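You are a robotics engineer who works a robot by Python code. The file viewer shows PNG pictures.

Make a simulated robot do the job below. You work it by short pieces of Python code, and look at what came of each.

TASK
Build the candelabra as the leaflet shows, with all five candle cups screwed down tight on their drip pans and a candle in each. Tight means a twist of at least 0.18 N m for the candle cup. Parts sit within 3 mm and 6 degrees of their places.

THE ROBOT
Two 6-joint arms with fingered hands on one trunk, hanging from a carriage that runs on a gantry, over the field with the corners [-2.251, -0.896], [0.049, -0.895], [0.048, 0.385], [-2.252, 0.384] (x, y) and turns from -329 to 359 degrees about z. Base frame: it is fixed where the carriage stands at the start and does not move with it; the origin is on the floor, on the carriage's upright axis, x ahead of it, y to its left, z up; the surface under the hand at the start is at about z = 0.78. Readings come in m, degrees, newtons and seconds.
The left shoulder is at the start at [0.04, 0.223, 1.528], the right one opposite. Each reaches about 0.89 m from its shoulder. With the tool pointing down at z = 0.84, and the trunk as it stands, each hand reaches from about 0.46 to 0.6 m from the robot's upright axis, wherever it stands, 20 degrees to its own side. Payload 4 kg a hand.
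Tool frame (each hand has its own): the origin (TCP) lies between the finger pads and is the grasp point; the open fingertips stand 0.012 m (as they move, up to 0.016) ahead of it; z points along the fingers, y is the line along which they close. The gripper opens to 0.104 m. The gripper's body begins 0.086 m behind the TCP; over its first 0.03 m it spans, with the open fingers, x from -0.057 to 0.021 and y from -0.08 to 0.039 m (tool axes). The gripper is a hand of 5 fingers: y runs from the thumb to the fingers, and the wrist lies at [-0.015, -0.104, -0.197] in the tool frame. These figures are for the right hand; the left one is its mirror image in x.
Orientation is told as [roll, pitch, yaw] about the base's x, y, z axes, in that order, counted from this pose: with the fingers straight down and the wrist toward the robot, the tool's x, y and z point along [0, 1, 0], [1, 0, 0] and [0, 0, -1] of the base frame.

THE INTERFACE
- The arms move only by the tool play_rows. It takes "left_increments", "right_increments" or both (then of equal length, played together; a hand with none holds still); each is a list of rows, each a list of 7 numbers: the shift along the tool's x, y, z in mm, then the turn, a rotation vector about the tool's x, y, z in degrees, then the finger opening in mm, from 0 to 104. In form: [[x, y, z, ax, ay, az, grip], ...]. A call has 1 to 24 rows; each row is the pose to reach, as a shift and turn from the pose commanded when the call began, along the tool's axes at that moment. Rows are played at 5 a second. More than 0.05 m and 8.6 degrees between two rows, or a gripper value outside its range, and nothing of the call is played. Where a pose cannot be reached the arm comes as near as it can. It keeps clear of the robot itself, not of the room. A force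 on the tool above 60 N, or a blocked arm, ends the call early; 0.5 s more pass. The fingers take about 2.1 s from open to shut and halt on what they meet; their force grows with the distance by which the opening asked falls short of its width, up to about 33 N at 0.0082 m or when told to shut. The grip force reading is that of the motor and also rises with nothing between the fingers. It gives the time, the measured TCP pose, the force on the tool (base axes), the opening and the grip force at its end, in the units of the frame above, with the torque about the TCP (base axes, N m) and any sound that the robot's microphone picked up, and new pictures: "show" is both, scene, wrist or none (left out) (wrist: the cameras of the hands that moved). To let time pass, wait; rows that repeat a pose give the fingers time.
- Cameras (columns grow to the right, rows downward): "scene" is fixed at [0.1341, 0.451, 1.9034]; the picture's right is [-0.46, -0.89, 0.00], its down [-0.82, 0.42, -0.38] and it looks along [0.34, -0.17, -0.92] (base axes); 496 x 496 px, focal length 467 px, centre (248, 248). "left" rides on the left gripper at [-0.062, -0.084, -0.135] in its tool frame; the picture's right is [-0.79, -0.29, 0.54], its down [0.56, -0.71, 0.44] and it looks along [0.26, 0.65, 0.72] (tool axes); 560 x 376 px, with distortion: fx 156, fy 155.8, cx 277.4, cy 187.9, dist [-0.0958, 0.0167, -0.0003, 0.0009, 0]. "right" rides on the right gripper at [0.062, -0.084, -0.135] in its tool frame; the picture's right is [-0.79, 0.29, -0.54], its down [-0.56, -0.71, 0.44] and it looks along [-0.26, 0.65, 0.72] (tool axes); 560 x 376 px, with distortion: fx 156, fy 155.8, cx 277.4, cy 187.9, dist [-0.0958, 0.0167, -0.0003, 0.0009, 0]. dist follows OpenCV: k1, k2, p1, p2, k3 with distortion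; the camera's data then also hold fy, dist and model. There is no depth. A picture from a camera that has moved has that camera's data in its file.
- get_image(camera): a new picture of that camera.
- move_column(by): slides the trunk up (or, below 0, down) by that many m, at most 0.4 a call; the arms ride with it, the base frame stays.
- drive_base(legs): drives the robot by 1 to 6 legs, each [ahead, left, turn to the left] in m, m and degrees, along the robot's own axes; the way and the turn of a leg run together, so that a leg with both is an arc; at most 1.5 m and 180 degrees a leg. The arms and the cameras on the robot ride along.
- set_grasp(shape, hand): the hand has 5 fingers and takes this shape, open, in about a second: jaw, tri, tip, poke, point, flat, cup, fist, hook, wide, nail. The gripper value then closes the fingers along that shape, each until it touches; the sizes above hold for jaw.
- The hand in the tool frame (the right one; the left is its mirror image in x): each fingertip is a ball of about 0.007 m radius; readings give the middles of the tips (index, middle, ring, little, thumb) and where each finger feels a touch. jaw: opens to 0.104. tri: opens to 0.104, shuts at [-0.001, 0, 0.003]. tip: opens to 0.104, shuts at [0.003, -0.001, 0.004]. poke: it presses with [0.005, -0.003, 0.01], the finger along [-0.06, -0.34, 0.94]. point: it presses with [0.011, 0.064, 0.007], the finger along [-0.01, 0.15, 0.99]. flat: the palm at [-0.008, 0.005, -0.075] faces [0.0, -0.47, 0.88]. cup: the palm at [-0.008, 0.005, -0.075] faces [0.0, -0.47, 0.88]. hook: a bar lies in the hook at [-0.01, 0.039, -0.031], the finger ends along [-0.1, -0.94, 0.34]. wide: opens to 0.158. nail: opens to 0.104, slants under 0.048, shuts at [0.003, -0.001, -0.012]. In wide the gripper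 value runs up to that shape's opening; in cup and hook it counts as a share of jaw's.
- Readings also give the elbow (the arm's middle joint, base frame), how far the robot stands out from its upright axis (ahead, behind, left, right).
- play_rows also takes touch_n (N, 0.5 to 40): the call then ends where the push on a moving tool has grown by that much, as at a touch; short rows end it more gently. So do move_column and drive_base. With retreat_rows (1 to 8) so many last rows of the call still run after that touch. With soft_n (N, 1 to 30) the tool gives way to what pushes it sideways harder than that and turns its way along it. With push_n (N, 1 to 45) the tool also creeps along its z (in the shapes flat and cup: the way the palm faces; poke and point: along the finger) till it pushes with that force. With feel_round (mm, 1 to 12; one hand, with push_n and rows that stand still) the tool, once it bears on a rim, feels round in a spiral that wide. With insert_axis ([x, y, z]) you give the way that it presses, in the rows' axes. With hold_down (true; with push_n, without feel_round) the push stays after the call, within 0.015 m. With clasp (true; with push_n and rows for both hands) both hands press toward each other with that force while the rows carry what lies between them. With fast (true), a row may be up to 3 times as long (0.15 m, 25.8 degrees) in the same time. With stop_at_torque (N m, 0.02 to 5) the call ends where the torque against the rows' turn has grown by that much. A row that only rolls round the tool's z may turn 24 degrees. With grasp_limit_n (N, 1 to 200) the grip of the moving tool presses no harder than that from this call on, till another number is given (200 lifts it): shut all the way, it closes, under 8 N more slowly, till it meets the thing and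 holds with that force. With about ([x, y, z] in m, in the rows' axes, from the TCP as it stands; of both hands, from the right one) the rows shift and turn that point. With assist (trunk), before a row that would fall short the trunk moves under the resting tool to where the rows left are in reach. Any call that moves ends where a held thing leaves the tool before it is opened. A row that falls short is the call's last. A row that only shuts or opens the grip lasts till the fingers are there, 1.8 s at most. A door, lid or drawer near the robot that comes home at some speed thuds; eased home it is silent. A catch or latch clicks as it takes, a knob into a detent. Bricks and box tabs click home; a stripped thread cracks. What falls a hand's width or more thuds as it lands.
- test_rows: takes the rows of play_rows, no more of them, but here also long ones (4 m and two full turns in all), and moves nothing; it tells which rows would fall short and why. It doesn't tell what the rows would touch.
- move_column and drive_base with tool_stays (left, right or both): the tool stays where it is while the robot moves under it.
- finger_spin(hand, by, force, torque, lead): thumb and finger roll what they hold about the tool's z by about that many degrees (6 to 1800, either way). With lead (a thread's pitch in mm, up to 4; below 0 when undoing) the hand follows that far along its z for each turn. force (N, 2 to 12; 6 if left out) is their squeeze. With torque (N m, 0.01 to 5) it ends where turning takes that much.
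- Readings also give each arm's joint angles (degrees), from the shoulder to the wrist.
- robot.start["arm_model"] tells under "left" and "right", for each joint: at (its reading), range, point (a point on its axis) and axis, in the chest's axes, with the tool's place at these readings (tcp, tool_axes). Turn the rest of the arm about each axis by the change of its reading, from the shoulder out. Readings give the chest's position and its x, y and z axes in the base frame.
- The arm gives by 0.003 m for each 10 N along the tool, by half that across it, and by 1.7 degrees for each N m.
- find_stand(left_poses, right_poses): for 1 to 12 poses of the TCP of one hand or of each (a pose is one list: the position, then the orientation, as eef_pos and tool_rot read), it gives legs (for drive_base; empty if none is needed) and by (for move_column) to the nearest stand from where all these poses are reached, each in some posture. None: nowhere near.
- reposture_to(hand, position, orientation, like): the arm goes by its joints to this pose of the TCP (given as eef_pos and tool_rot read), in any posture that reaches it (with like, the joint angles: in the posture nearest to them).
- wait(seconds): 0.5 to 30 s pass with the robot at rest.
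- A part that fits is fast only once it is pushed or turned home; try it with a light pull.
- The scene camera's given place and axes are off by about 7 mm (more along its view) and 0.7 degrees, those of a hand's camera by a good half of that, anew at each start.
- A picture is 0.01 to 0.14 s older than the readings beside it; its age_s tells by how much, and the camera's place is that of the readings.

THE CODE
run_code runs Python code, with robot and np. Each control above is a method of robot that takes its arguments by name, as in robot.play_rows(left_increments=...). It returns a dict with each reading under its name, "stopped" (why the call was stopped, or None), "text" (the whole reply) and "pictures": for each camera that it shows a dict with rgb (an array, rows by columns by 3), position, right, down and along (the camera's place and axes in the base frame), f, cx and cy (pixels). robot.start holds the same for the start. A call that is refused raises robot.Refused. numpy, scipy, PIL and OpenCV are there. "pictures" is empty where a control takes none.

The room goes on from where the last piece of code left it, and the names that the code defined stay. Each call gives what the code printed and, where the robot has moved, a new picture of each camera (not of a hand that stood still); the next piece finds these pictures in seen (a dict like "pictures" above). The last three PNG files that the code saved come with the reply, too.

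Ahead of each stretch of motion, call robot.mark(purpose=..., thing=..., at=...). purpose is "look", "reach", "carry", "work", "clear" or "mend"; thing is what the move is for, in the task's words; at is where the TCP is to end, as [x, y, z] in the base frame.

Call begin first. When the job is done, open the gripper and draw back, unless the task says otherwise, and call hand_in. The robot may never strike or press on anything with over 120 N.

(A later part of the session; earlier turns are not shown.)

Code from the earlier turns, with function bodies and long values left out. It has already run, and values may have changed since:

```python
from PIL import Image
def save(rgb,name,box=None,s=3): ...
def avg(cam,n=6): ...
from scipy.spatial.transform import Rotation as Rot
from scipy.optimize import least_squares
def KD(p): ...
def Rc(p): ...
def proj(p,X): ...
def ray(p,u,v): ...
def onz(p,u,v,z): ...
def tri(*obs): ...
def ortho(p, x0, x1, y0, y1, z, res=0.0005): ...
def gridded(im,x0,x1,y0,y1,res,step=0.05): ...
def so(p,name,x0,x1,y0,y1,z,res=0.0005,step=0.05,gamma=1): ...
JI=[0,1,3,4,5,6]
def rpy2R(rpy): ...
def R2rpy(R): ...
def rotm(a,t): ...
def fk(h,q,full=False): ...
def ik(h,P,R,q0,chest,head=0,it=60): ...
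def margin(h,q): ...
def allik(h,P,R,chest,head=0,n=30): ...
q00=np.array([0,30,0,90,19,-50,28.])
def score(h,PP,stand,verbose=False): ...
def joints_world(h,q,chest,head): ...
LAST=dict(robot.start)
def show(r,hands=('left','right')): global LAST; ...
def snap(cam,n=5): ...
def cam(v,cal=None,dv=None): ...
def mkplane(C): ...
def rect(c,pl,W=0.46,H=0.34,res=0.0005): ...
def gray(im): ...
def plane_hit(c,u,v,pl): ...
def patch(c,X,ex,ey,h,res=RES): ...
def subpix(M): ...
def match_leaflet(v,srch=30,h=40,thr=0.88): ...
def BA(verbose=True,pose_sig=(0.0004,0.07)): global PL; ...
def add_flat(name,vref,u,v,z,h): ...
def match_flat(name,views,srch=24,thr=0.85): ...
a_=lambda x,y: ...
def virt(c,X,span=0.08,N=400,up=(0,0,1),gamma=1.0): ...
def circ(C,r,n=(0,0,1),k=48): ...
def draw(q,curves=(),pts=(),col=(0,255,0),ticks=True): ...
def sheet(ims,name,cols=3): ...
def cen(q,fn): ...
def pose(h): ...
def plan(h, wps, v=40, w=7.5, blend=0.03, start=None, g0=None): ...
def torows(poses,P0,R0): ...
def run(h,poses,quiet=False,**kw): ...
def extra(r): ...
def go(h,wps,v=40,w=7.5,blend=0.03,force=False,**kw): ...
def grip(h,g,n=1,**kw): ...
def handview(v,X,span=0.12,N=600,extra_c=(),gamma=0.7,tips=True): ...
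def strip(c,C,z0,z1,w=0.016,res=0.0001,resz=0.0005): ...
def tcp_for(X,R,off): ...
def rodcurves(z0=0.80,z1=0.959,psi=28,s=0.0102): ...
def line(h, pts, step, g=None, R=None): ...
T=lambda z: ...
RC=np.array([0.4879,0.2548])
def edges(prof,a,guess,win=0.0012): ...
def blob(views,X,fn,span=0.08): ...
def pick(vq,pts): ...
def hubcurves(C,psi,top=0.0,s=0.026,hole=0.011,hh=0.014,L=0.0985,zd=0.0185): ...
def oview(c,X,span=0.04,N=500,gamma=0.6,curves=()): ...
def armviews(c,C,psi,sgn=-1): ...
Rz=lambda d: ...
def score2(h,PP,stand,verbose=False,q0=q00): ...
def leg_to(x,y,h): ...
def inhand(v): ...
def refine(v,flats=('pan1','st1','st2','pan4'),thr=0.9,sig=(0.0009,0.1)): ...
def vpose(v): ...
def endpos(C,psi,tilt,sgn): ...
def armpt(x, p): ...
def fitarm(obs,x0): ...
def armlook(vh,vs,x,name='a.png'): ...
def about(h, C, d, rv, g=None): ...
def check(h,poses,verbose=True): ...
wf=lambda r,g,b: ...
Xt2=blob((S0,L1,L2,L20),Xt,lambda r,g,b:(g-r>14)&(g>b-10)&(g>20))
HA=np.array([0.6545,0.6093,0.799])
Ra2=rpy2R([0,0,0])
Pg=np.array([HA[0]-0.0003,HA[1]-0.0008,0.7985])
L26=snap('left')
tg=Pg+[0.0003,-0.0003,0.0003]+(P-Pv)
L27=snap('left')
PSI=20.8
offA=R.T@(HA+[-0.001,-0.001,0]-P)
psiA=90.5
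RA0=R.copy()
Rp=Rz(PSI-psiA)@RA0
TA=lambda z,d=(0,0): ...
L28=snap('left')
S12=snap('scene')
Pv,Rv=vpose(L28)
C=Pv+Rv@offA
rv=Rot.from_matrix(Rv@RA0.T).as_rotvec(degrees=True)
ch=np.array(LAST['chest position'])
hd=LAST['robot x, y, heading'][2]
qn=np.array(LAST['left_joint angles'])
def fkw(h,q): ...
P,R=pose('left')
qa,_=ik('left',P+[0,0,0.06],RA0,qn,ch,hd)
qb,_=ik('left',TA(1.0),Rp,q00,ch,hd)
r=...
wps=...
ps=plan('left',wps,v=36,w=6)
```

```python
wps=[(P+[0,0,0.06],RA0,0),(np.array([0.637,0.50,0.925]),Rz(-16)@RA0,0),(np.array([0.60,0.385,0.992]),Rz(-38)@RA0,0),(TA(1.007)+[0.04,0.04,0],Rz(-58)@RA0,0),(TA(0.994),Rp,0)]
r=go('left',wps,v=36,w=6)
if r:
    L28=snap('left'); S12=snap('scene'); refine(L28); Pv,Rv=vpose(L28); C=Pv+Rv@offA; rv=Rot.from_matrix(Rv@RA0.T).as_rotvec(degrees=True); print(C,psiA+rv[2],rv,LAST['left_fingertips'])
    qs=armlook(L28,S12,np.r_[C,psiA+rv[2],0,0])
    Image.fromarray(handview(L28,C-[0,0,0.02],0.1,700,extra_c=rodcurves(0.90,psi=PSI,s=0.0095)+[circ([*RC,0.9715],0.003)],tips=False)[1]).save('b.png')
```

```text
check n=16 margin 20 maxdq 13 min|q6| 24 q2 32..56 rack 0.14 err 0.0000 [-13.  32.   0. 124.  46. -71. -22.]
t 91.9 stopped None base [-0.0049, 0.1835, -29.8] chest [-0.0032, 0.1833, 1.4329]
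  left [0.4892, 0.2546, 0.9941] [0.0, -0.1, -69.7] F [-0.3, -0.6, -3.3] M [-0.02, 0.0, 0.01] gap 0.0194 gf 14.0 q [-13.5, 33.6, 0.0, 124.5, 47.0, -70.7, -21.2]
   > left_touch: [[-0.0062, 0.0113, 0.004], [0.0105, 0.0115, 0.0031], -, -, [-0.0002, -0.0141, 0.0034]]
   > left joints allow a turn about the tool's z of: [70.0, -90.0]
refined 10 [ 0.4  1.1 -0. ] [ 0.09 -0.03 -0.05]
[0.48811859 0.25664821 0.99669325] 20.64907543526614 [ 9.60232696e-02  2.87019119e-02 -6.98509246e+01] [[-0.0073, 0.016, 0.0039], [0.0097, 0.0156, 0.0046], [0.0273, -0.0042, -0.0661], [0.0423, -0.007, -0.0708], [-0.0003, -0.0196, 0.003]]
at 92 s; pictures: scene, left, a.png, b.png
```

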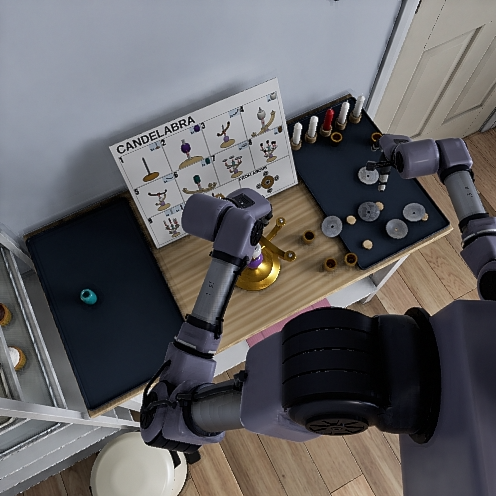

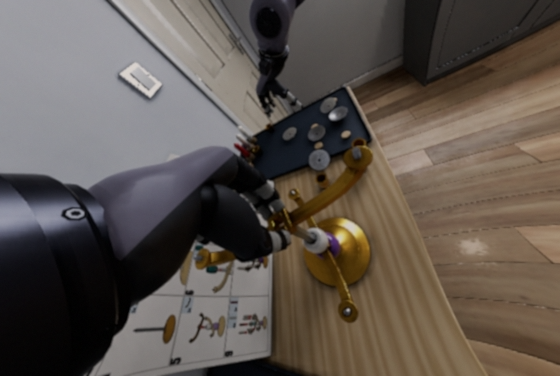

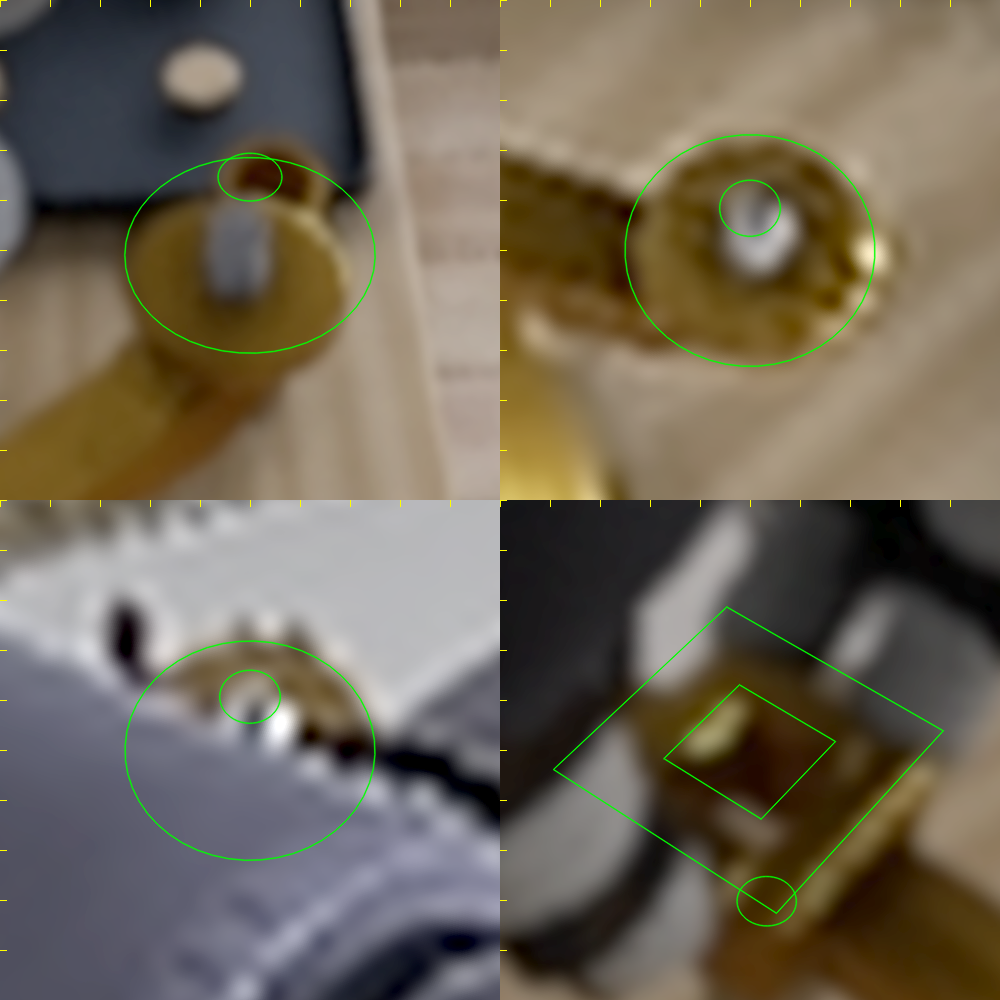

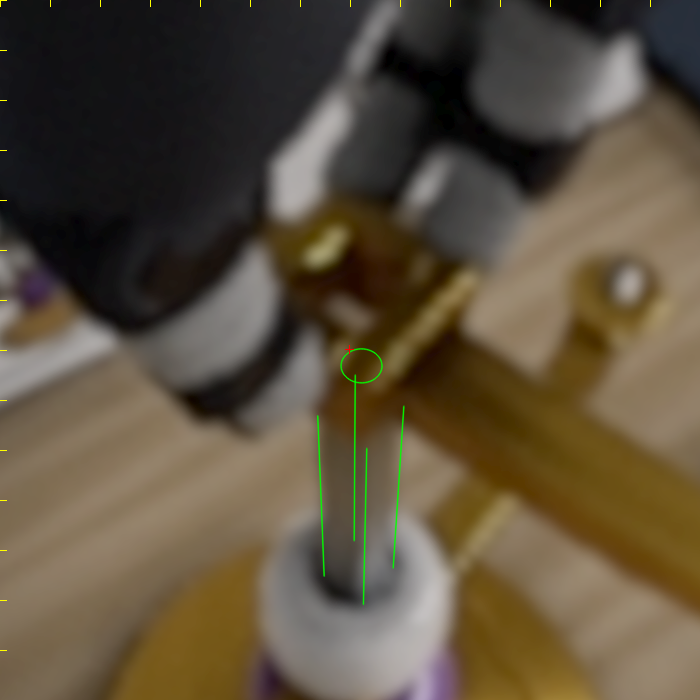

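```python
obs=[(qs[0],[-0.0985,0,0.0185],(238,274),3),(qs[0],[-0.0985,0,0.0295],(238,215),8),(qs[1],[-0.0985,0,0.0185],(252,255),5),(qs[2],[0.0985,0,0.0185],(260,246),9),(qs[3],[0,0,0],(246,272),6)]
x0=np.r_[C-[0,0,0.0025],20.6,0,0]
s=least_squares(lambda x:np.r_[np.concatenate([(proj(q,armpt(x,p))[0]-uv)/sg for q,p,uv,sg in obs]),(x[2]-x0[2])/0.002,x[5]/2,((x[:3]-C)@Rv[:,1])/0.0004],x0,x_scale=[1e-3]*3+[1]*3)
xa=s.x; print(np.round(xa,4),np.round(np.sqrt(np.diag(np.linalg.inv(s.jac.T@s.jac))),4),np.round(s.fun,1))
def armdraw(v,x,span=0.05,N=700):
    q=virt(cam(v),armpt(x,[0,0,-0.007]),span,N,gamma=0.55); sq=np.array([[1,1],[1,-1],[-1,-1],[-1,1],[1,1]])/2
    cv=[np.array([armpt(x,[a*s,b*s,z]) for a,b in sq]) for s,z in((0.011,0),(0.025,0),(0.025,-0.014))]
    return draw(q,cv+rodcurves(0.90,psi=PSI,s=0.0095)+[circ([*RC,0.9715],0.003)])
q=virt(cam(L28),[*RC,0.80],0.2,700,gamma=0.7)
e1=[np.r_[RC+s_*0.0985*np.array([np.cos(np.radians(109.9)),np.sin(np.radians(109.9))]),0.8885] for s_ in(1,-1)]
sheet([armdraw(L28,xa),draw(q,[circ([*RC,0.783],0.0665),circ([*RC,0.887],0.019),circ([*RC,0.901],0.008)]+[circ(e,0.0125) for e in e1])],'a.png',2)
```

```text
[ 0.4891  0.2566  0.9929 20.8627  1.0823  2.1536] [2.0000e-04 3.0000e-04 7.0000e-04 3.8550e-01 6.6120e-01 1.3525e+00] [ 0.4  0.5  0.1 -1.5 -0.2  0.4 -1.   0.6 -0.3 -0.6 -0.6  1.1  0.8]
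at 92 s; pictures: a.png
```

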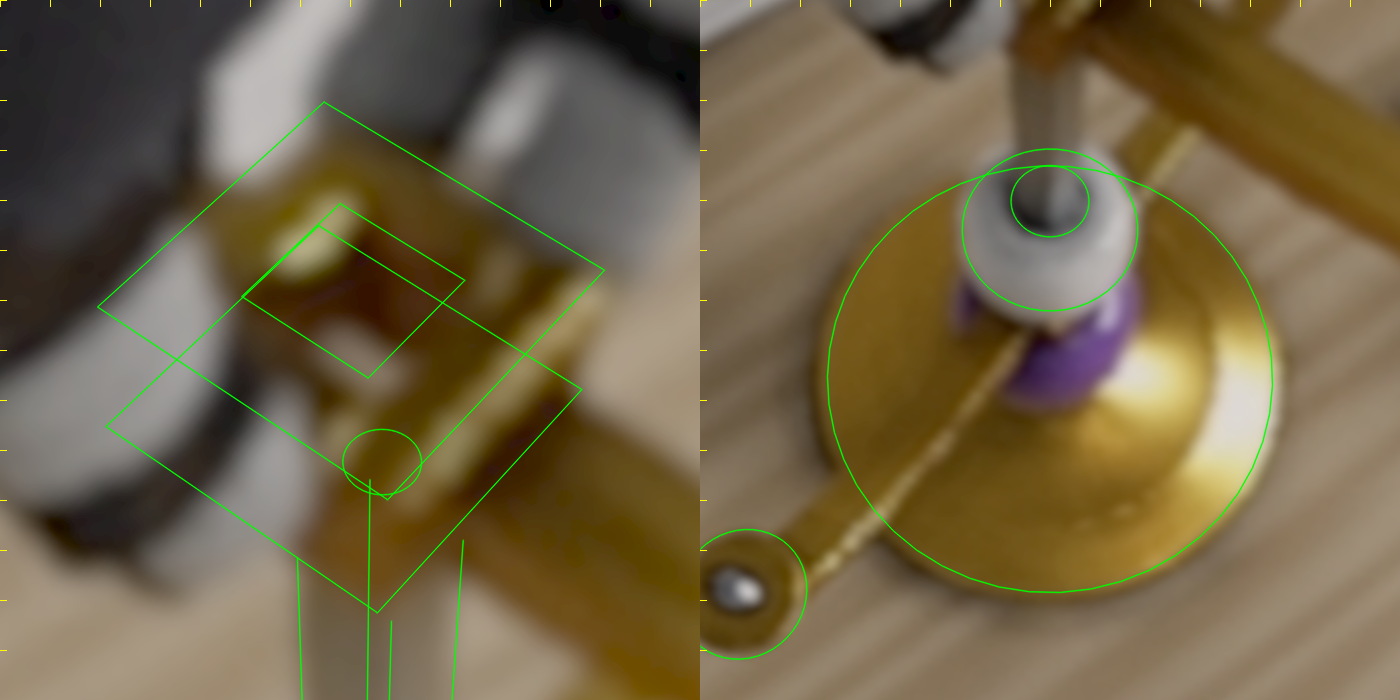

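```python
offA=Rv.T@(xa[:3]-Pv); psiA=xa[3]; RA0=Rv.copy()
P,R=pose('left'); d=np.r_[RC-xa[:2]+[0.0002,0.0001],0]
r=run('left',line('left',[P+d+[0,0,-0.003],P+d+[0,0,0.9768-xa[2]]],4),touch_n=3.5)
L29=snap('left'); refine(L29); Pv,Rv=vpose(L29); C=Pv+Rv@offA; print(C)
x=np.r_[C,psiA,0,0]
def raw(v,X,span=0.04,N=700,g=0.55): return virt(cam(v),X,span,N,gamma=g)['rgb']
sheet([armdraw(L29,x),raw(L29,armpt(x,[0,0,-0.007]),0.05)],'a.png',2)
Image.fromarray(draw(virt(cam(L29),armpt(x,[-0.0985,0,0.0185]),0.05,400,gamma=0.7),[circ(armpt(x,[-0.0985,0,0.0185]),0.0125)])).save('b.png')
```

```text
t 93.4 stopped None base [-0.0049, 0.1835, -29.8] chest [-0.0031, 0.1833, 1.4328]
  left [0.4886, 0.2557, 0.9783] [-0.1, -0.1, -69.7] F [-0.3, -0.1, -2.2] M [0.04, 0.01, 0.0] gap 0.0189 gf 14.0 q [-13.7, 31.4, 0.0, 122.4, 46.1, -69.9, -23.7]
   > left_touch: [[-0.0072, 0.0105, 0.0045], [0.0097, 0.0103, 0.0046], -, -, [-0.0001, -0.0135, 0.0032]]
   > left joints allow a turn about the tool's z of: [70.0, -100.0]
refined 10 [ 0.6  0.2 -0.1] [ 0.03 -0.01 -0.03]
[0.48859186 0.25682304 0.97701924]
at 93 s; pictures: scene, left, a.png, b.png
```

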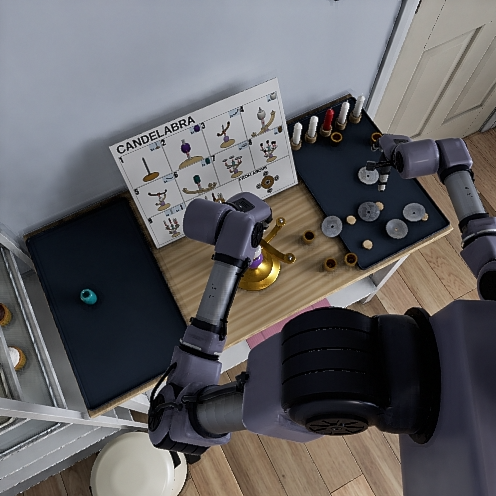

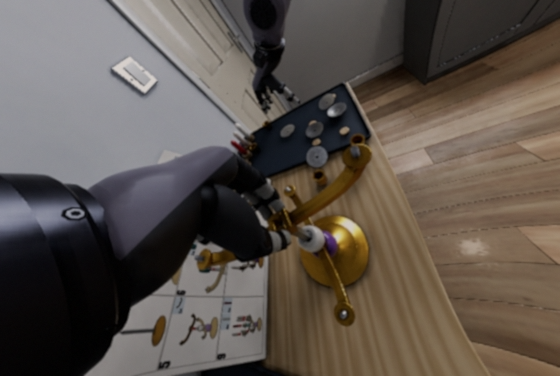

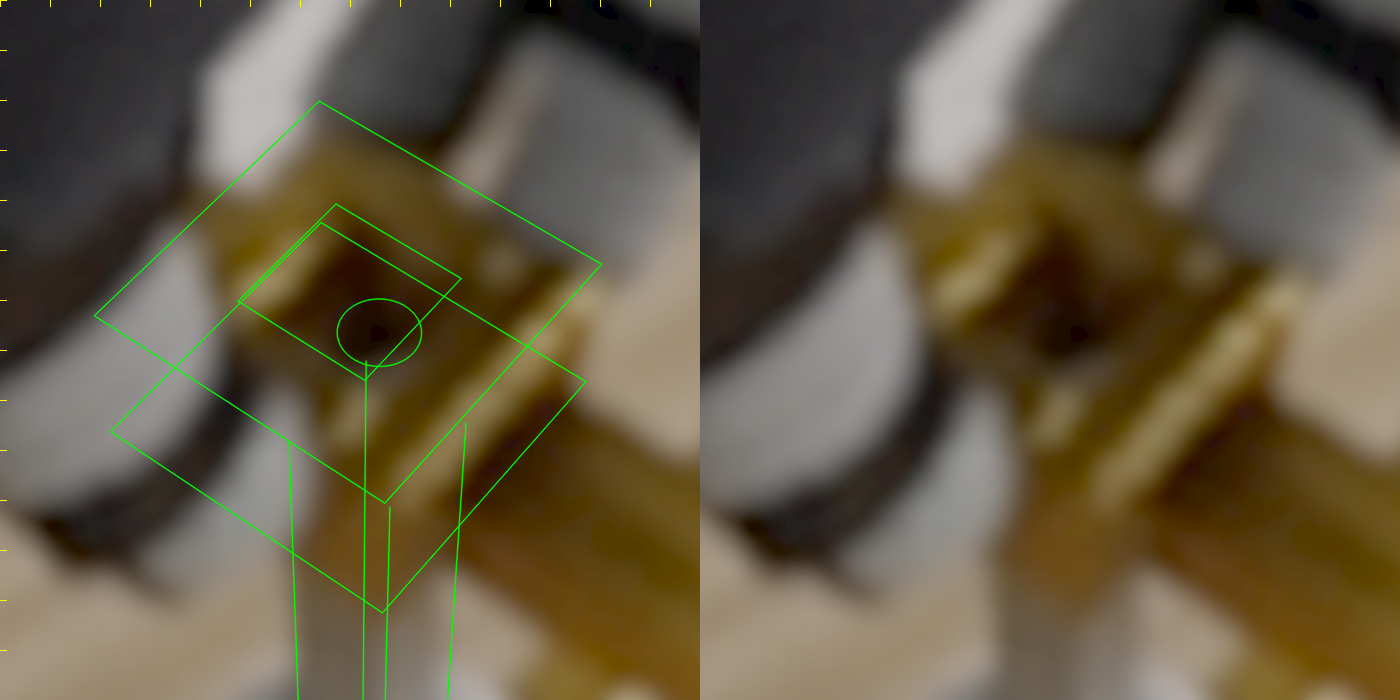

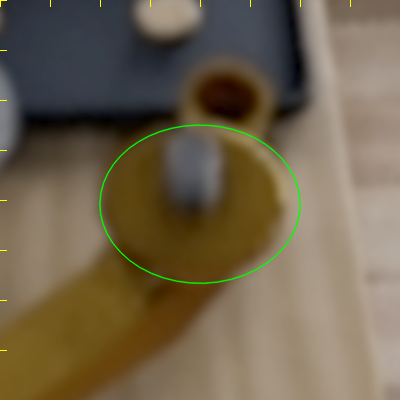

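```python
P,R=pose('left'); d=np.array([-0.0006,-0.0018,0])
ps=[(P+d,R,0)]*2+[(P+d+[0,0,-0.0012*k],R,0) for k in range(1,10)]
r=run('left',ps,touch_n=3); print(r['left_fingertips'])
L30=snap('left'); refine(L30); Pv,Rv=vpose(L30); C=Pv+Rv@offA; print(C)
x=np.r_[C,psiA,0,0]
sheet([armdraw(L30,x),raw(L30,armpt(x,[0,0,-0.007]),0.05)],'a.png',2)
Image.fromarray(draw(virt(cam(L30),armpt(x,[-0.0985,0,0.0185]),0.05,400,gamma=0.7),[circ(armpt(x,[-0.0985,0,0.0185]),0.0125)])).save('b.png')
```

```text
t 95.4 stopped stopped in row 7 (left hand): the force on the tool changed by as much as was asked; the commanded pose now lies on the row's line, as far along as the tool got base [-0.005, 0.1835, -29.8] chest [-0.0031, 0.1833, 1.4328]
  left [0.4874, 0.2541, 0.9756] [0.0, -0.1, -69.7] F [0.9, 0.8, -1.8] M [0.01, -0.01, -0.04] gap 0.019 gf 13.5 q [-13.6, 30.4, 0.0, 122.2, 45.3, -70.4, -24.2]
   > left_touch: [[-0.0069, 0.0111, 0.004], [0.0104, 0.0104, 0.005], -, -, [0.0012, -0.0145, 0.003]]
   > left joints allow a turn about the tool's z of: [70.0, -90.0]
   > stopped in row 7 (left hand): the force on the tool changed by as much as was asked; the commanded pose now lies on the row's line, as far along as the tool got
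[[-0.0073, 0.016, 0.0039], [0.0097, 0.0156, 0.0046], [0.0273, -0.0042, -0.0661], [0.0423, -0.007, -0.0708], [-0.0003, -0.0196, 0.003]]
refined 10 [0.2 0.  0.1] [ 0.01  0.01 -0.04]
[0.48701654 0.25504183 0.97449583]
at 95 s; pictures: scene, a.png, b.png
```

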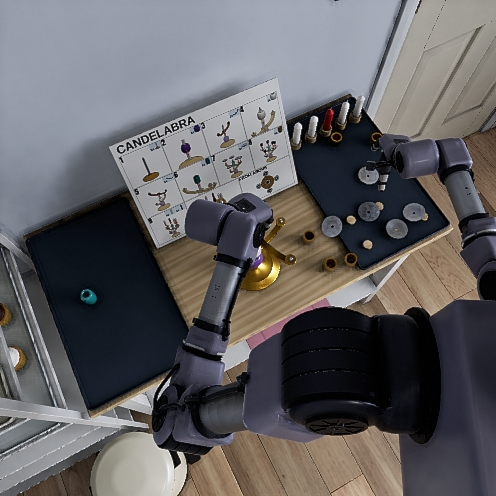

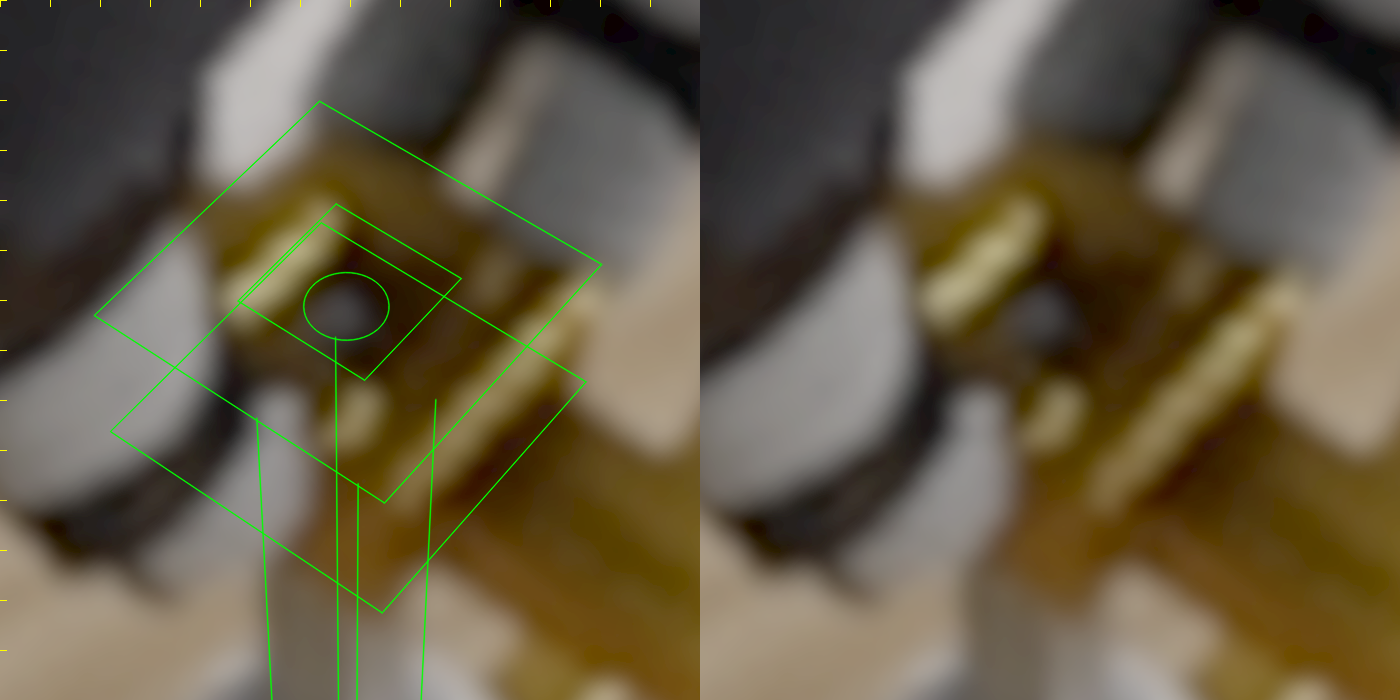

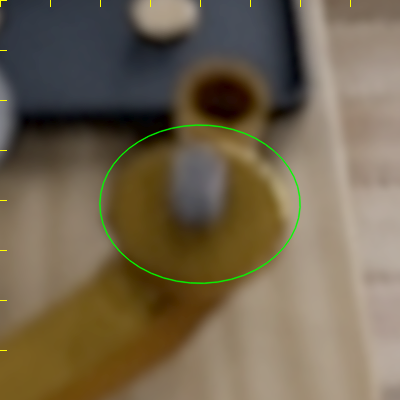

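```python
P,R=pose('left'); d=np.array([0.0009,0.0002,0])
ps=[(P+d,R,0)]*2+[(P+d+[0,0,-0.0012*k],R,0) for k in range(1,9)]
r=run('left',ps,touch_n=3.5,soft_n=1.5); print(r['left_fingertips'])
L30=snap('left'); refine(L30); Pv,Rv=vpose(L30); C=Pv+Rv@offA; print(C)
x=np.r_[C,psiA,0,0]
sheet([armdraw(L30,x),raw(L30,armpt(x,[0,0,-0.007]),0.05)],'a.png',2)
Image.fromarray(draw(virt(cam(L30),armpt(x,[-0.0985,0,0.0185]),0.05,400,gamma=0.7),[circ(armpt(x,[-0.0985,0,0.0185]),0.0125)])).save('b.png')
```

```text
t 97.7 stopped None base [-0.0049, 0.1835, -29.8] chest [-0.0031, 0.1834, 1.4328]
  left [0.4881, 0.2548, 0.9655] [0.0, 0.0, -69.6] F [0.6, 1.1, -1.9] M [-0.03, -0.04, -0.01] gap 0.0187 gf 14.3 q [-13.6, 29.4, 0.0, 120.8, 45.0, -69.6, -25.7]
   > left_touch: [[-0.0069, 0.011, 0.0044], [0.0102, 0.0106, 0.0035], -, -, [0.0002, -0.0145, 0.0032]]
   > left joints allow a turn about the tool's z of: [70.0, -90.0]
[[-0.0073, 0.016, 0.0039], [0.0102, 0.0147, 0.0043], [0.0273, -0.0042, -0.0661], [0.0423, -0.007, -0.0708], [-0.0003, -0.0196, 0.003]]
refined 9 [ 0.2 -0.5  0.7] [-0.01  0.   -0.06]
[0.48771287 0.25521393 0.96506349]
at 98 s; pictures: scene, left, a.png, b.png
```

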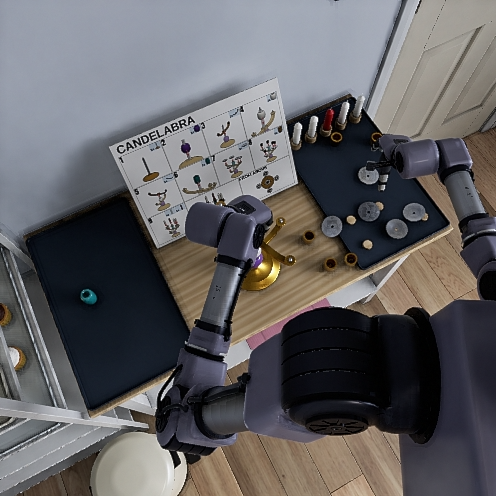

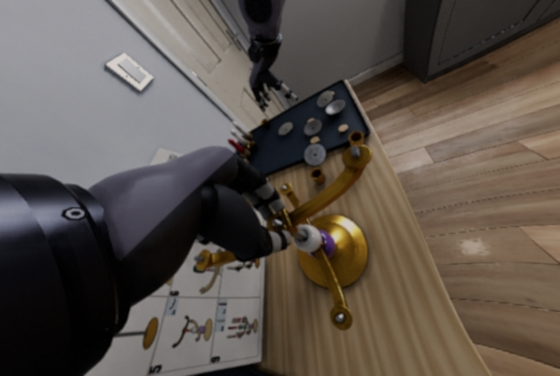

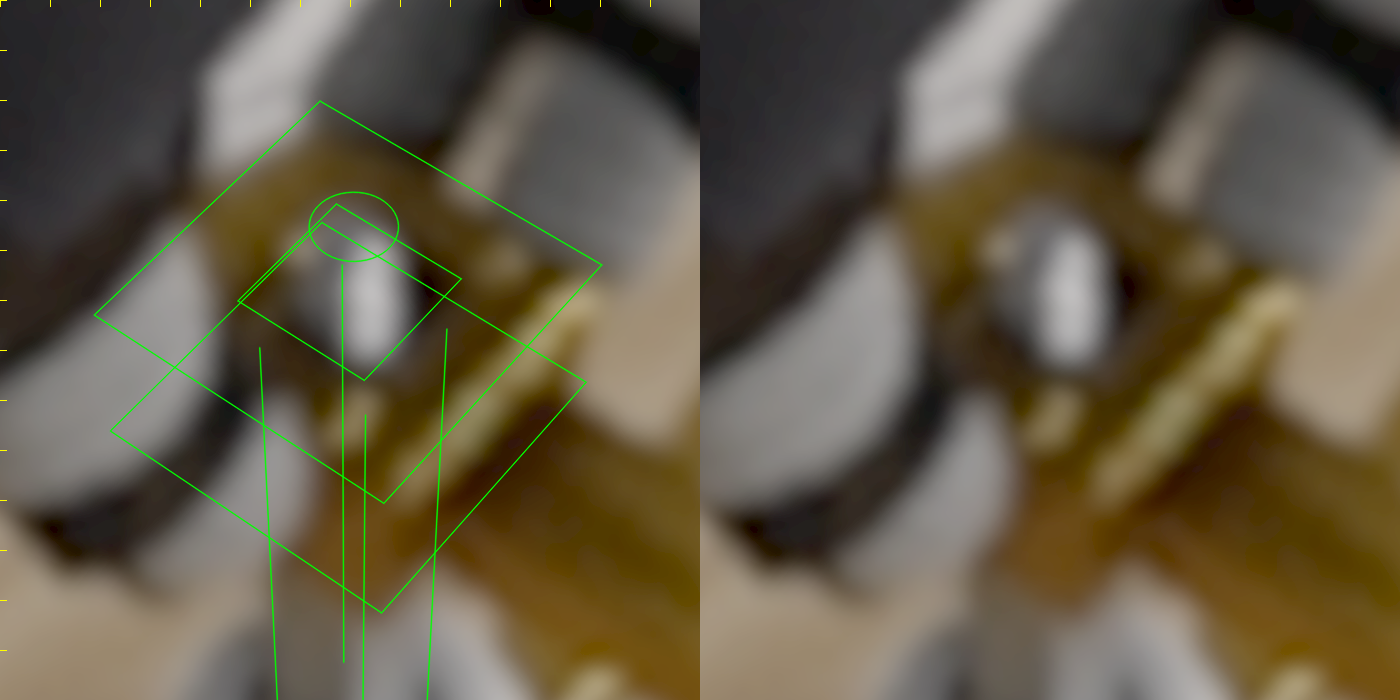

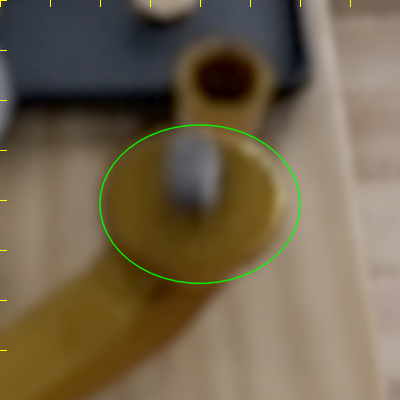

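```python
P,R=pose('left')
ps=line('left',[P+[0.0002,0.0003,-0.056]],5); check('left',ps)
r=run('left',ps,touch_n=4.5,soft_n=1.5); print(r['left_fingertips'])
L31=snap('left'); refine(L31); Pv,Rv=vpose(L31); C=Pv+Rv@offA; print(C)
Image.fromarray(handview(L31,C-[0,0,0.01],0.12,700,extra_c=hubcurves(C,20.5),tips=False)[1]).save('a.png')
ch=np.array(LAST['chest position']); hd=LAST['robot x, y, heading'][2]; qn=np.array(LAST['left_joint angles'])
for yaw in (-30,-15,0,15,30):
    s=''
    for z in (0.82,0.88):
        q,e=ik('left',[*Xt2[:2],z],rpy2R([0,0,yaw]),q00,ch,hd); w=joints_world('left',q,ch,hd); s+=' %s e%.3f el%s wr%s'%(np.round(q[JI]).astype(int),e,np.round(w[2],2),np.round(w[4],2))
    print(yaw,s)
```

```text
check n=12 margin 24 maxdq 1 min|q6| 66 q2 24..29 rack 0.29 err 0.0000 [-13.  24.   0. 111.  43. -66. -35.]
t 100.6 stopped stopped in row 12 (left hand): the force on the tool changed by as much as was asked; the commanded pose now lies on the row's line, as far along as the tool got base [-0.0049, 0.1835, -29.8] chest [-0.0031, 0.1833, 1.4328]
  left [0.4886, 0.2537, 0.9197] [-0.1, -0.1, -69.7] F [-0.2, 1.1, -0.6] M [-0.03, 0.02, -0.02] gap 0.0187 gf 14.5 q [-13.1, 24.5, 0.0, 113.2, 43.5, -66.2, -32.9]
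   > left_touch: [[-0.0073, 0.0108, 0.0036], [0.0102, 0.0102, 0.0041], -, -, [0.0, -0.0138, 0.0028]]
   > left joints allow a turn about the tool's z of: [70.0, -170.0]
   > stopped in row 12 (left hand): the force on the tool changed by as much as was asked; the commanded pose now lies on the row's line, as far along as the tool got
[[-0.0073, 0.016, 0.0039], [0.0102, 0.0147, 0.0043], [0.0273, -0.0042, -0.0661], [0.0423, -0.007, -0.0708], [-0.0003, -0.0196, 0.003]]
refined 7 [ 0.   0.6 -0.3] [0.03 0.   0.  ]
[0.48805658 0.25520449 0.91819839]
-30  [  1  52  35 107 -41 -76] e0.000 el[0.3  0.57 1.22] wr[0.51 0.72 1.02] [-21  63  61 113 -31 -57] e0.000 el[0.27 0.64 1.28] wr[0.51 0.72 1.08]
-15  [-12  51  54  91 -25 -39] e0.000 el[0.26 0.6  1.22] wr[0.5  0.69 1.02] [-29  62  72  83 -17 -14] e0.000 el[0.25 0.65 1.28] wr[0.5  0.69 1.08]
0  [-17  47  60  52 -18   9] e0.000 el[0.24 0.59 1.2 ] wr[0.49 0.67 1.02] [-31  57  74  40 -17  36] e0.000 el[0.22 0.64 1.26] wr[0.49 0.67 1.08]
15  [-17  44  60  22 -22  47] e0.000 el[0.22 0.58 1.19] wr[0.49 0.64 1.02] [-30  54  75  19 -25  65] e0.000 el[0.22 0.64 1.24] wr[0.49 0.64 1.08]
30  [-15  42  60   8 -31  70] e0.000 el[0.22 0.57 1.18] wr[0.5  0.61 1.02] [-27  52  76  12 -38  80] e0.000 el[0.22 0.63 1.23] wr[0.5  0.61 1.08]
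at 101 s; pictures: scene, left, a.png
```

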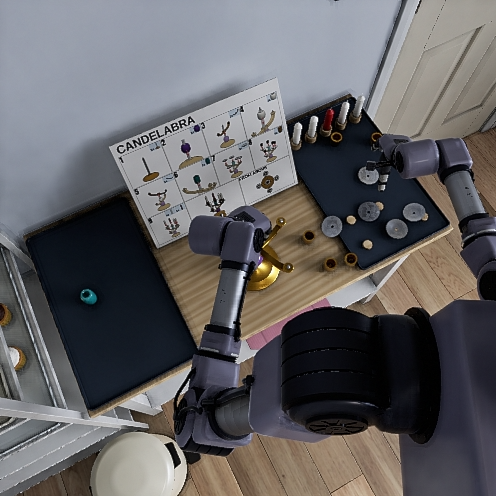

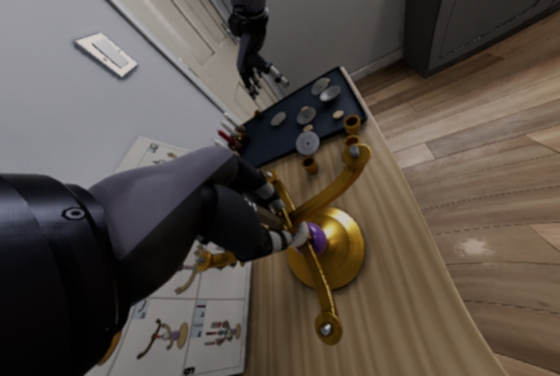

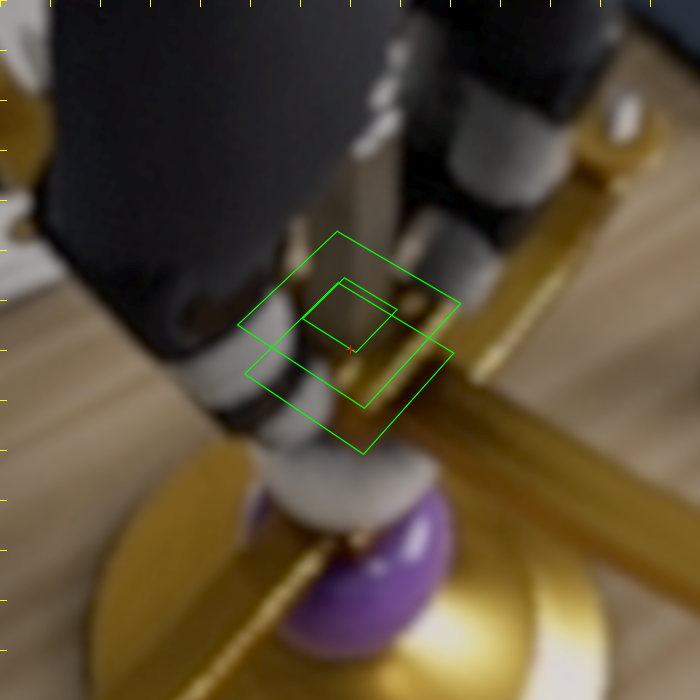

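```python
P,R=pose('left'); Xt=np.array([0.5938,0.6528,0.8065])
robot.mark(purpose='clear',thing='second arm',at=list(P+[0,0,0.08]))
r=run('left',[(P,R,32),(P,R,44)],quiet=True)
Rt_=rpy2R([0,0,15]); Pg=tcp_for(Xt+[0,0,0.003],Rt_,np.array([0.001,-0.0005,0.0035]))
robot.mark(purpose='reach',thing='teal bead',at=list(Pg))
r=go('left',[(P+[0,0,0.065],R,48),(P+[0.045,0.03,0.088],rpy2R([0,0,-58]),50),(np.array([0.61,0.40,0.97]),rpy2R([0,0,-30]),52),(np.array([0.62,0.54,0.905]),rpy2R([0,0,0]),52),(Pg+[0,-0.005,0.07],Rt_,52),(Pg+[0,0,0.045],Rt_,52)],v=42)
L32=snap('left'); S13=snap('scene'); print(LAST['left_fingertips'])
Image.fromarray(handview(L32,Xt,0.1,600,extra_c=[circ(Xt,0.016),circ(Xt+[0,0,0.021],0.008),circ(Xt-[0,0,0.0215],0.012)])[1]).save('a.png')
so(cam(S13),'b.png',0.36,0.62,0.13,0.38,0.9365,0.00025,0.02,0.8)
```

```text
> left_mean force: [-0.09, 0.16, -0.2]
   > right_mean force: [-0.16, 0.09, 0.07]
   > left joints allow a turn about the tool's z of: [70.0, -170.0]
check n=16 margin 22 maxdq 8 min|q6| 25 q2 26..54 rack 0.12 err 0.0000 [-25.  50.   0.  70.  20. -25.  58.]
t 106.0 stopped None base [-0.005, 0.1835, -29.8] chest [-0.0031, 0.1834, 1.4329]
  left [0.5963, 0.6534, 0.8545] [0.0, 0.0, 15.0] F [0.4, -0.4, 0.3] M [-0.02, -0.03, -0.01] gap 0.0506 gf 0.0 q [-23.9, 49.3, 0.0, 69.0, 20.8, -24.3, 56.6]
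   > left joints allow a turn about the tool's z of: [10.0, -100.0]
[[-0.0078, 0.0318, 0.0039], [0.0095, 0.0327, 0.0045], [0.0256, -0.0077, -0.0558], [0.0427, -0.0095, -0.0616], [0.0007, -0.0332, 0.0026]]
at 106 s; pictures: scene, left, a.png, b.png
```

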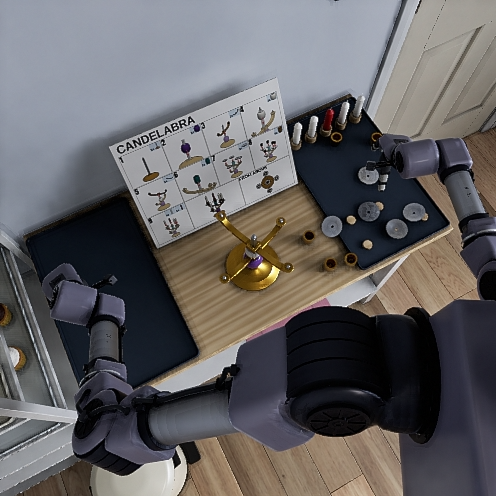

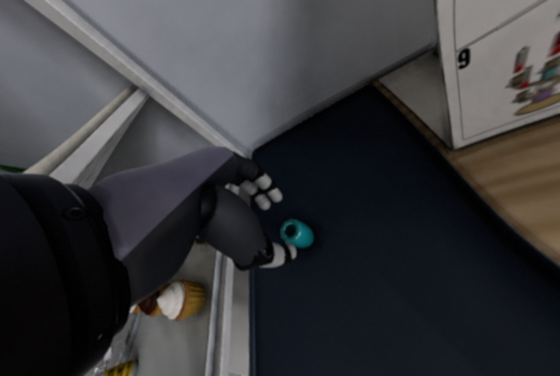

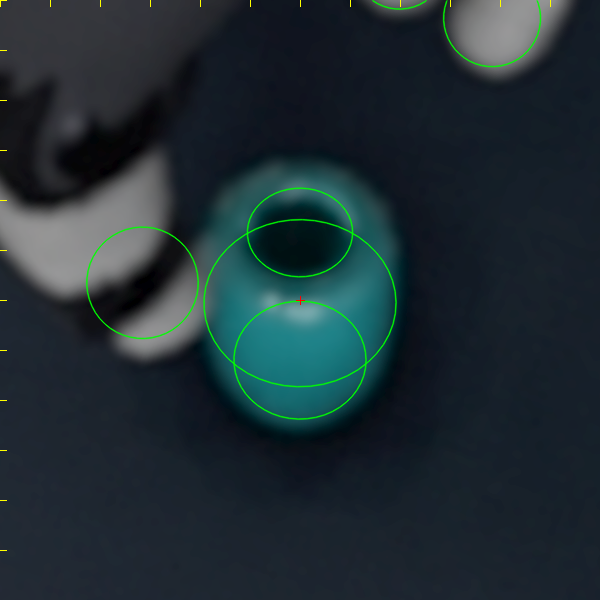

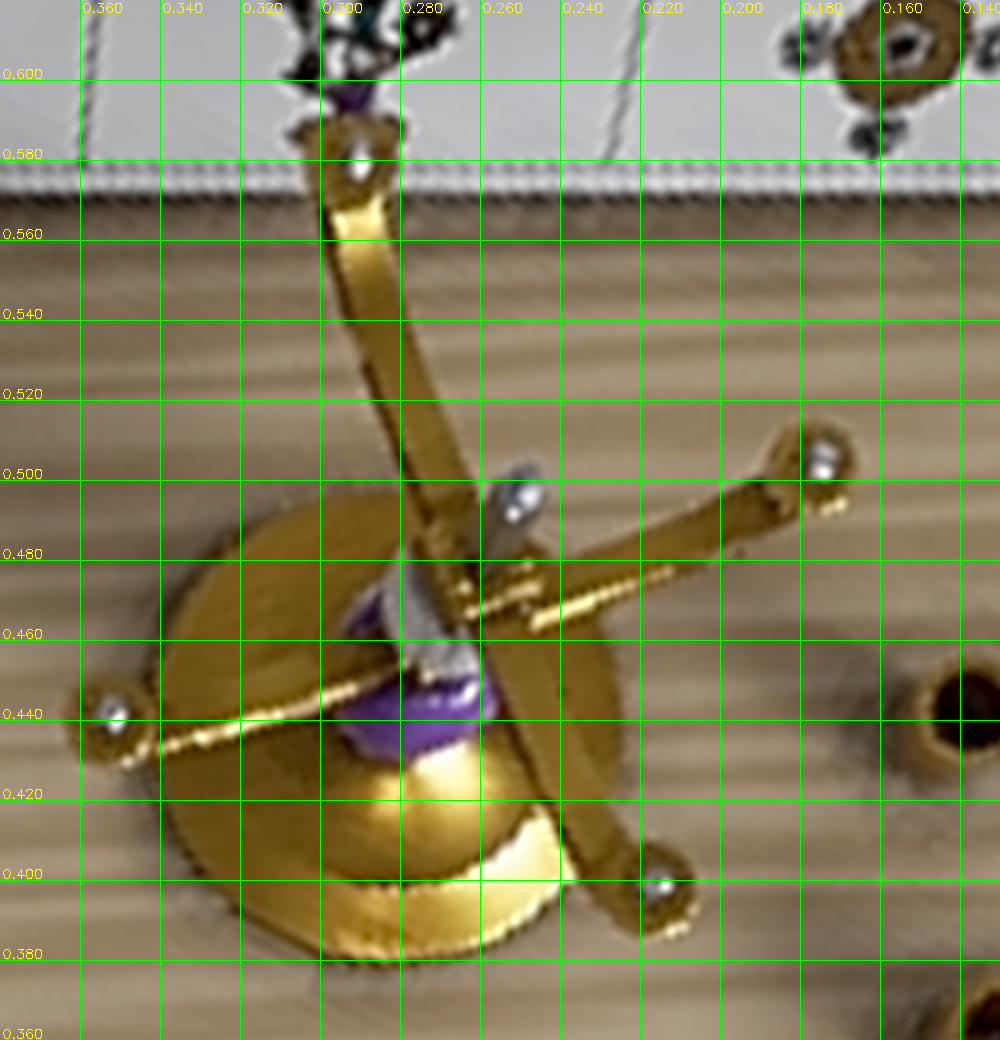

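```python
P,R=pose('left')
r=go('left',[(Pg+[0,0,0.028],Rt_,50),(Pg,Rt_,48)],v=14,blend=0.005)
r=grip('left',0,grasp_limit_n=10)
L33=snap('left'); P,R=pose('left'); offt=R.T@(Xt-P); print(offt)
if r['left_grasp_force']>7:
    Rt2=rpy2R([0,0,-25]); TT=lambda z:tcp_for([*RC,z],Rt2,offt)
    robot.mark(purpose='carry',thing='teal bead',at=list(TT(0.94)))
    r=go('left',[(P+[0,-0.005,0.05],R,0),(np.array([0.60,0.53,0.91]),rpy2R([0,0,5]),0),(np.array([0.565,0.39,0.998]),rpy2R([0,0,-12]),0),(TT(1.010)+[0.025,0.04,0],Rt2,0),(TT(1.001),Rt2,0)],v=42)
    L34=snap('left'); refine(L34); ims=[]
    for v in (L33,L34):
        Pv,Rv=vpose(v); B=Pv+Rv@offt; print(B)
        q=virt(cam(v),B-[0,0,0.01],0.09,700,gamma=0.6)
        ims.append(draw(q,[circ(B,0.016),circ(B+[0,0,0.021],0.008),circ(B-[0,0,0.0215],0.012)]+(rodcurves(0.92,psi=PSI,s=0.0095) if v is L34 else []),[B]))
    sheet(ims,'a.png',2)
```

```text
check n=5 margin 43 maxdq 3 min|q6| 21 q2 43..48 rack 0.12 err 0.0000 [-15.  43.   0.  58.  22. -21.  45.]
t 107.2 stopped None base [-0.005, 0.1835, -29.8] chest [-0.0031, 0.1833, 1.4329]
  left [0.5924, 0.6523, 0.815] [0.1, 0.0, 14.9] F [-0.1, 0.0, 1.2] M [0.0, 0.01, -0.03] gap 0.0489 gf 0.1 q [-16.5, 43.3, 0.0, 59.5, 21.7, -21.1, 47.2]
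   > left joints allow a turn about the tool's z of: [0.0, -90.0]
t 108.7 stopped None base [-0.005, 0.1835, -29.8] chest [-0.0031, 0.1833, 1.4328]
  left [0.5924, 0.6523, 0.8151] [0.1, 0.0, 15.0] F [-0.3, 0.5, -0.6] M [-0.04, -0.01, 0.03] gap 0.024 gf 7.1 q [-16.5, 43.3, 0.0, 59.6, 21.5, -21.1, 47.4]
   > left_mean force: [0.37, 0.01, 0.08]
   > left_touch: [[-0.0054, 0.0133, 0.0043], [0.0083, 0.0127, 0.0043], -, -, [0.0008, -0.0158, 0.0039]]
   > right_mean force: [-0.18, 0.04, -0.16]
   > left joints allow a turn about the tool's z of: [0.0, -90.0]
  tips [[-0.0074, 0.0176, 0.0042], [0.0096, 0.0179, 0.004], [0.026, -0.007, -0.0581], [0.0409, -0.0092, -0.0639], [-0.0003, -0.0211, 0.0024]]
[0.00010561 0.00148171 0.0086002 ]
check n=14 margin 14 maxdq 12 min|q6| 23 q2 9..53 rack 0.12 err 0.0000 [-14.   9.   0. 129.   3. -79.  10.]
t 112.1 stopped None base [-0.0049, 0.1835, -29.8] chest [-0.003, 0.1834, 1.4329]
  left [0.487, 0.2552, 1.0121] [0.0, -0.1, -24.7] F [0.6, -0.1, -0.7] M [-0.01, 0.01, 0.04] gap 0.0231 gf 10.2 q [-13.9, 9.5, 0.0, 130.0, 2.9, -79.1, 11.0]
   > left_touch: [[-0.0046, 0.0128, 0.004], [0.008, 0.013, 0.0038], -, -, [0.0009, -0.0155, 0.0027]]
   > left joints allow a turn about the tool's z of: [110.0, -40.0]
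refined 13 [-0.6  0.9  0.2] [-0.03  0.02 -0.01]
[0.5938 0.6528 0.8065]
[0.48777801 0.25553119 1.00370494]
at 112 s; pictures: scene, left, a.png
```

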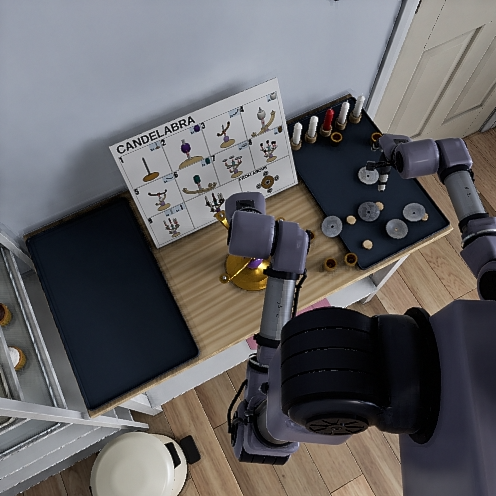

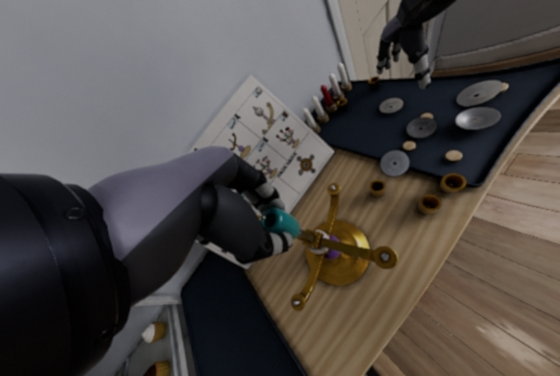

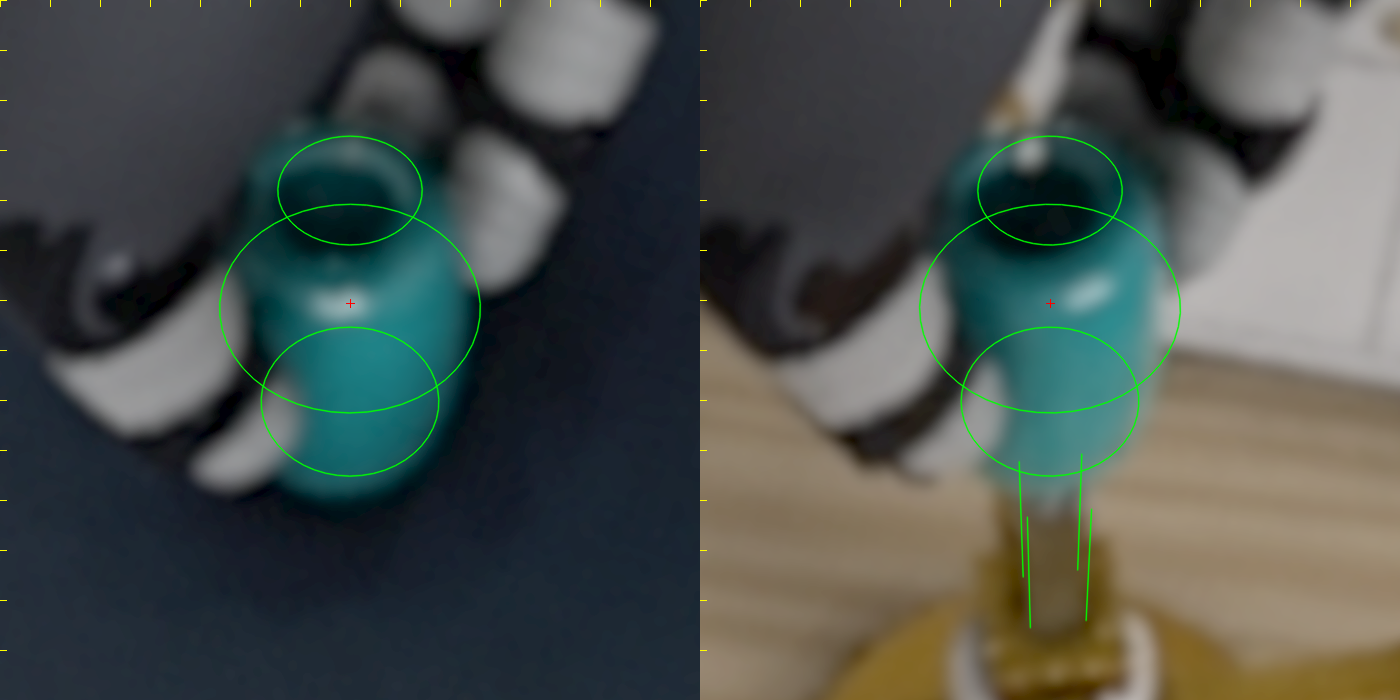

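```python
offt=np.array([0.0012,-0.0004,0.009]); Pv,Rv=vpose(L34); B=Pv+Rv@offt; print(B)
P,R=pose('left'); d=np.r_[RC-B[:2],0]
ps=line('left',[P+d+[0,0,-0.004],P+d+[0,0,0.933-B[2]]],4.5); check('left',ps)
r=run('left',ps,touch_n=4.5,soft_n=1.2); print(r['left_fingertips'])
L35=snap('left'); refine(L35); Pv,Rv=vpose(L35); B=Pv+Rv@offt; print(B)
q=virt(cam(L35),B,0.09,700,gamma=0.6)
Image.fromarray(draw(q,[circ(B,0.016),circ(B+[0,0,0.021],0.008),circ([*RC,0.9715],0.003)])).save('a.png')
```

```text
[0.48652668 0.25731157 1.00330147]
check n=17 margin 15 maxdq 1 min|q6| 66 q2 6..9 rack 0.40 err 0.0000 [-16.   6.   0. 118.   1. -66.   9.]
t 116.0 stopped stopped in row 17 (left hand): the force on the tool changed by as much as was asked; the commanded pose now lies on the row's line, as far along as the tool got base [-0.0049, 0.1835, -29.8] chest [-0.003, 0.1833, 1.4328]
  left [0.4883, 0.2536, 0.95] [-0.1, -0.1, -24.7] F [-0.2, 0.1, 0.8] M [0.0, 0.05, -0.02] gap 0.0235 gf 10.0 q [-15.9, 6.9, 0.0, 120.0, 1.2, -67.1, 9.3]
   > left_touch: [[-0.0049, 0.0114, 0.0042], [0.009, 0.0131, 0.0042], -, -, [0.0007, -0.0162, 0.0029]]
   > left joints allow a turn about the tool's z of: [110.0, -50.0]
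   > stopped in row 17 (left hand): the force on the tool changed by as much as was asked; the commanded pose now lies on the row's line, as far along as the tool got
[[-0.0071, 0.0167, 0.0033], [0.0102, 0.017, 0.0037], [0.0268, -0.0056, -0.066], [0.0433, -0.0069, -0.0698], [0.0001, -0.0216, 0.0033]]
refined 17 [ 0.1 -0.3 -0.6] [-0.02  0.03 -0.02]
[0.48858139 0.25448407 0.94040988]
at 116 s; pictures: scene, left, a.png
```

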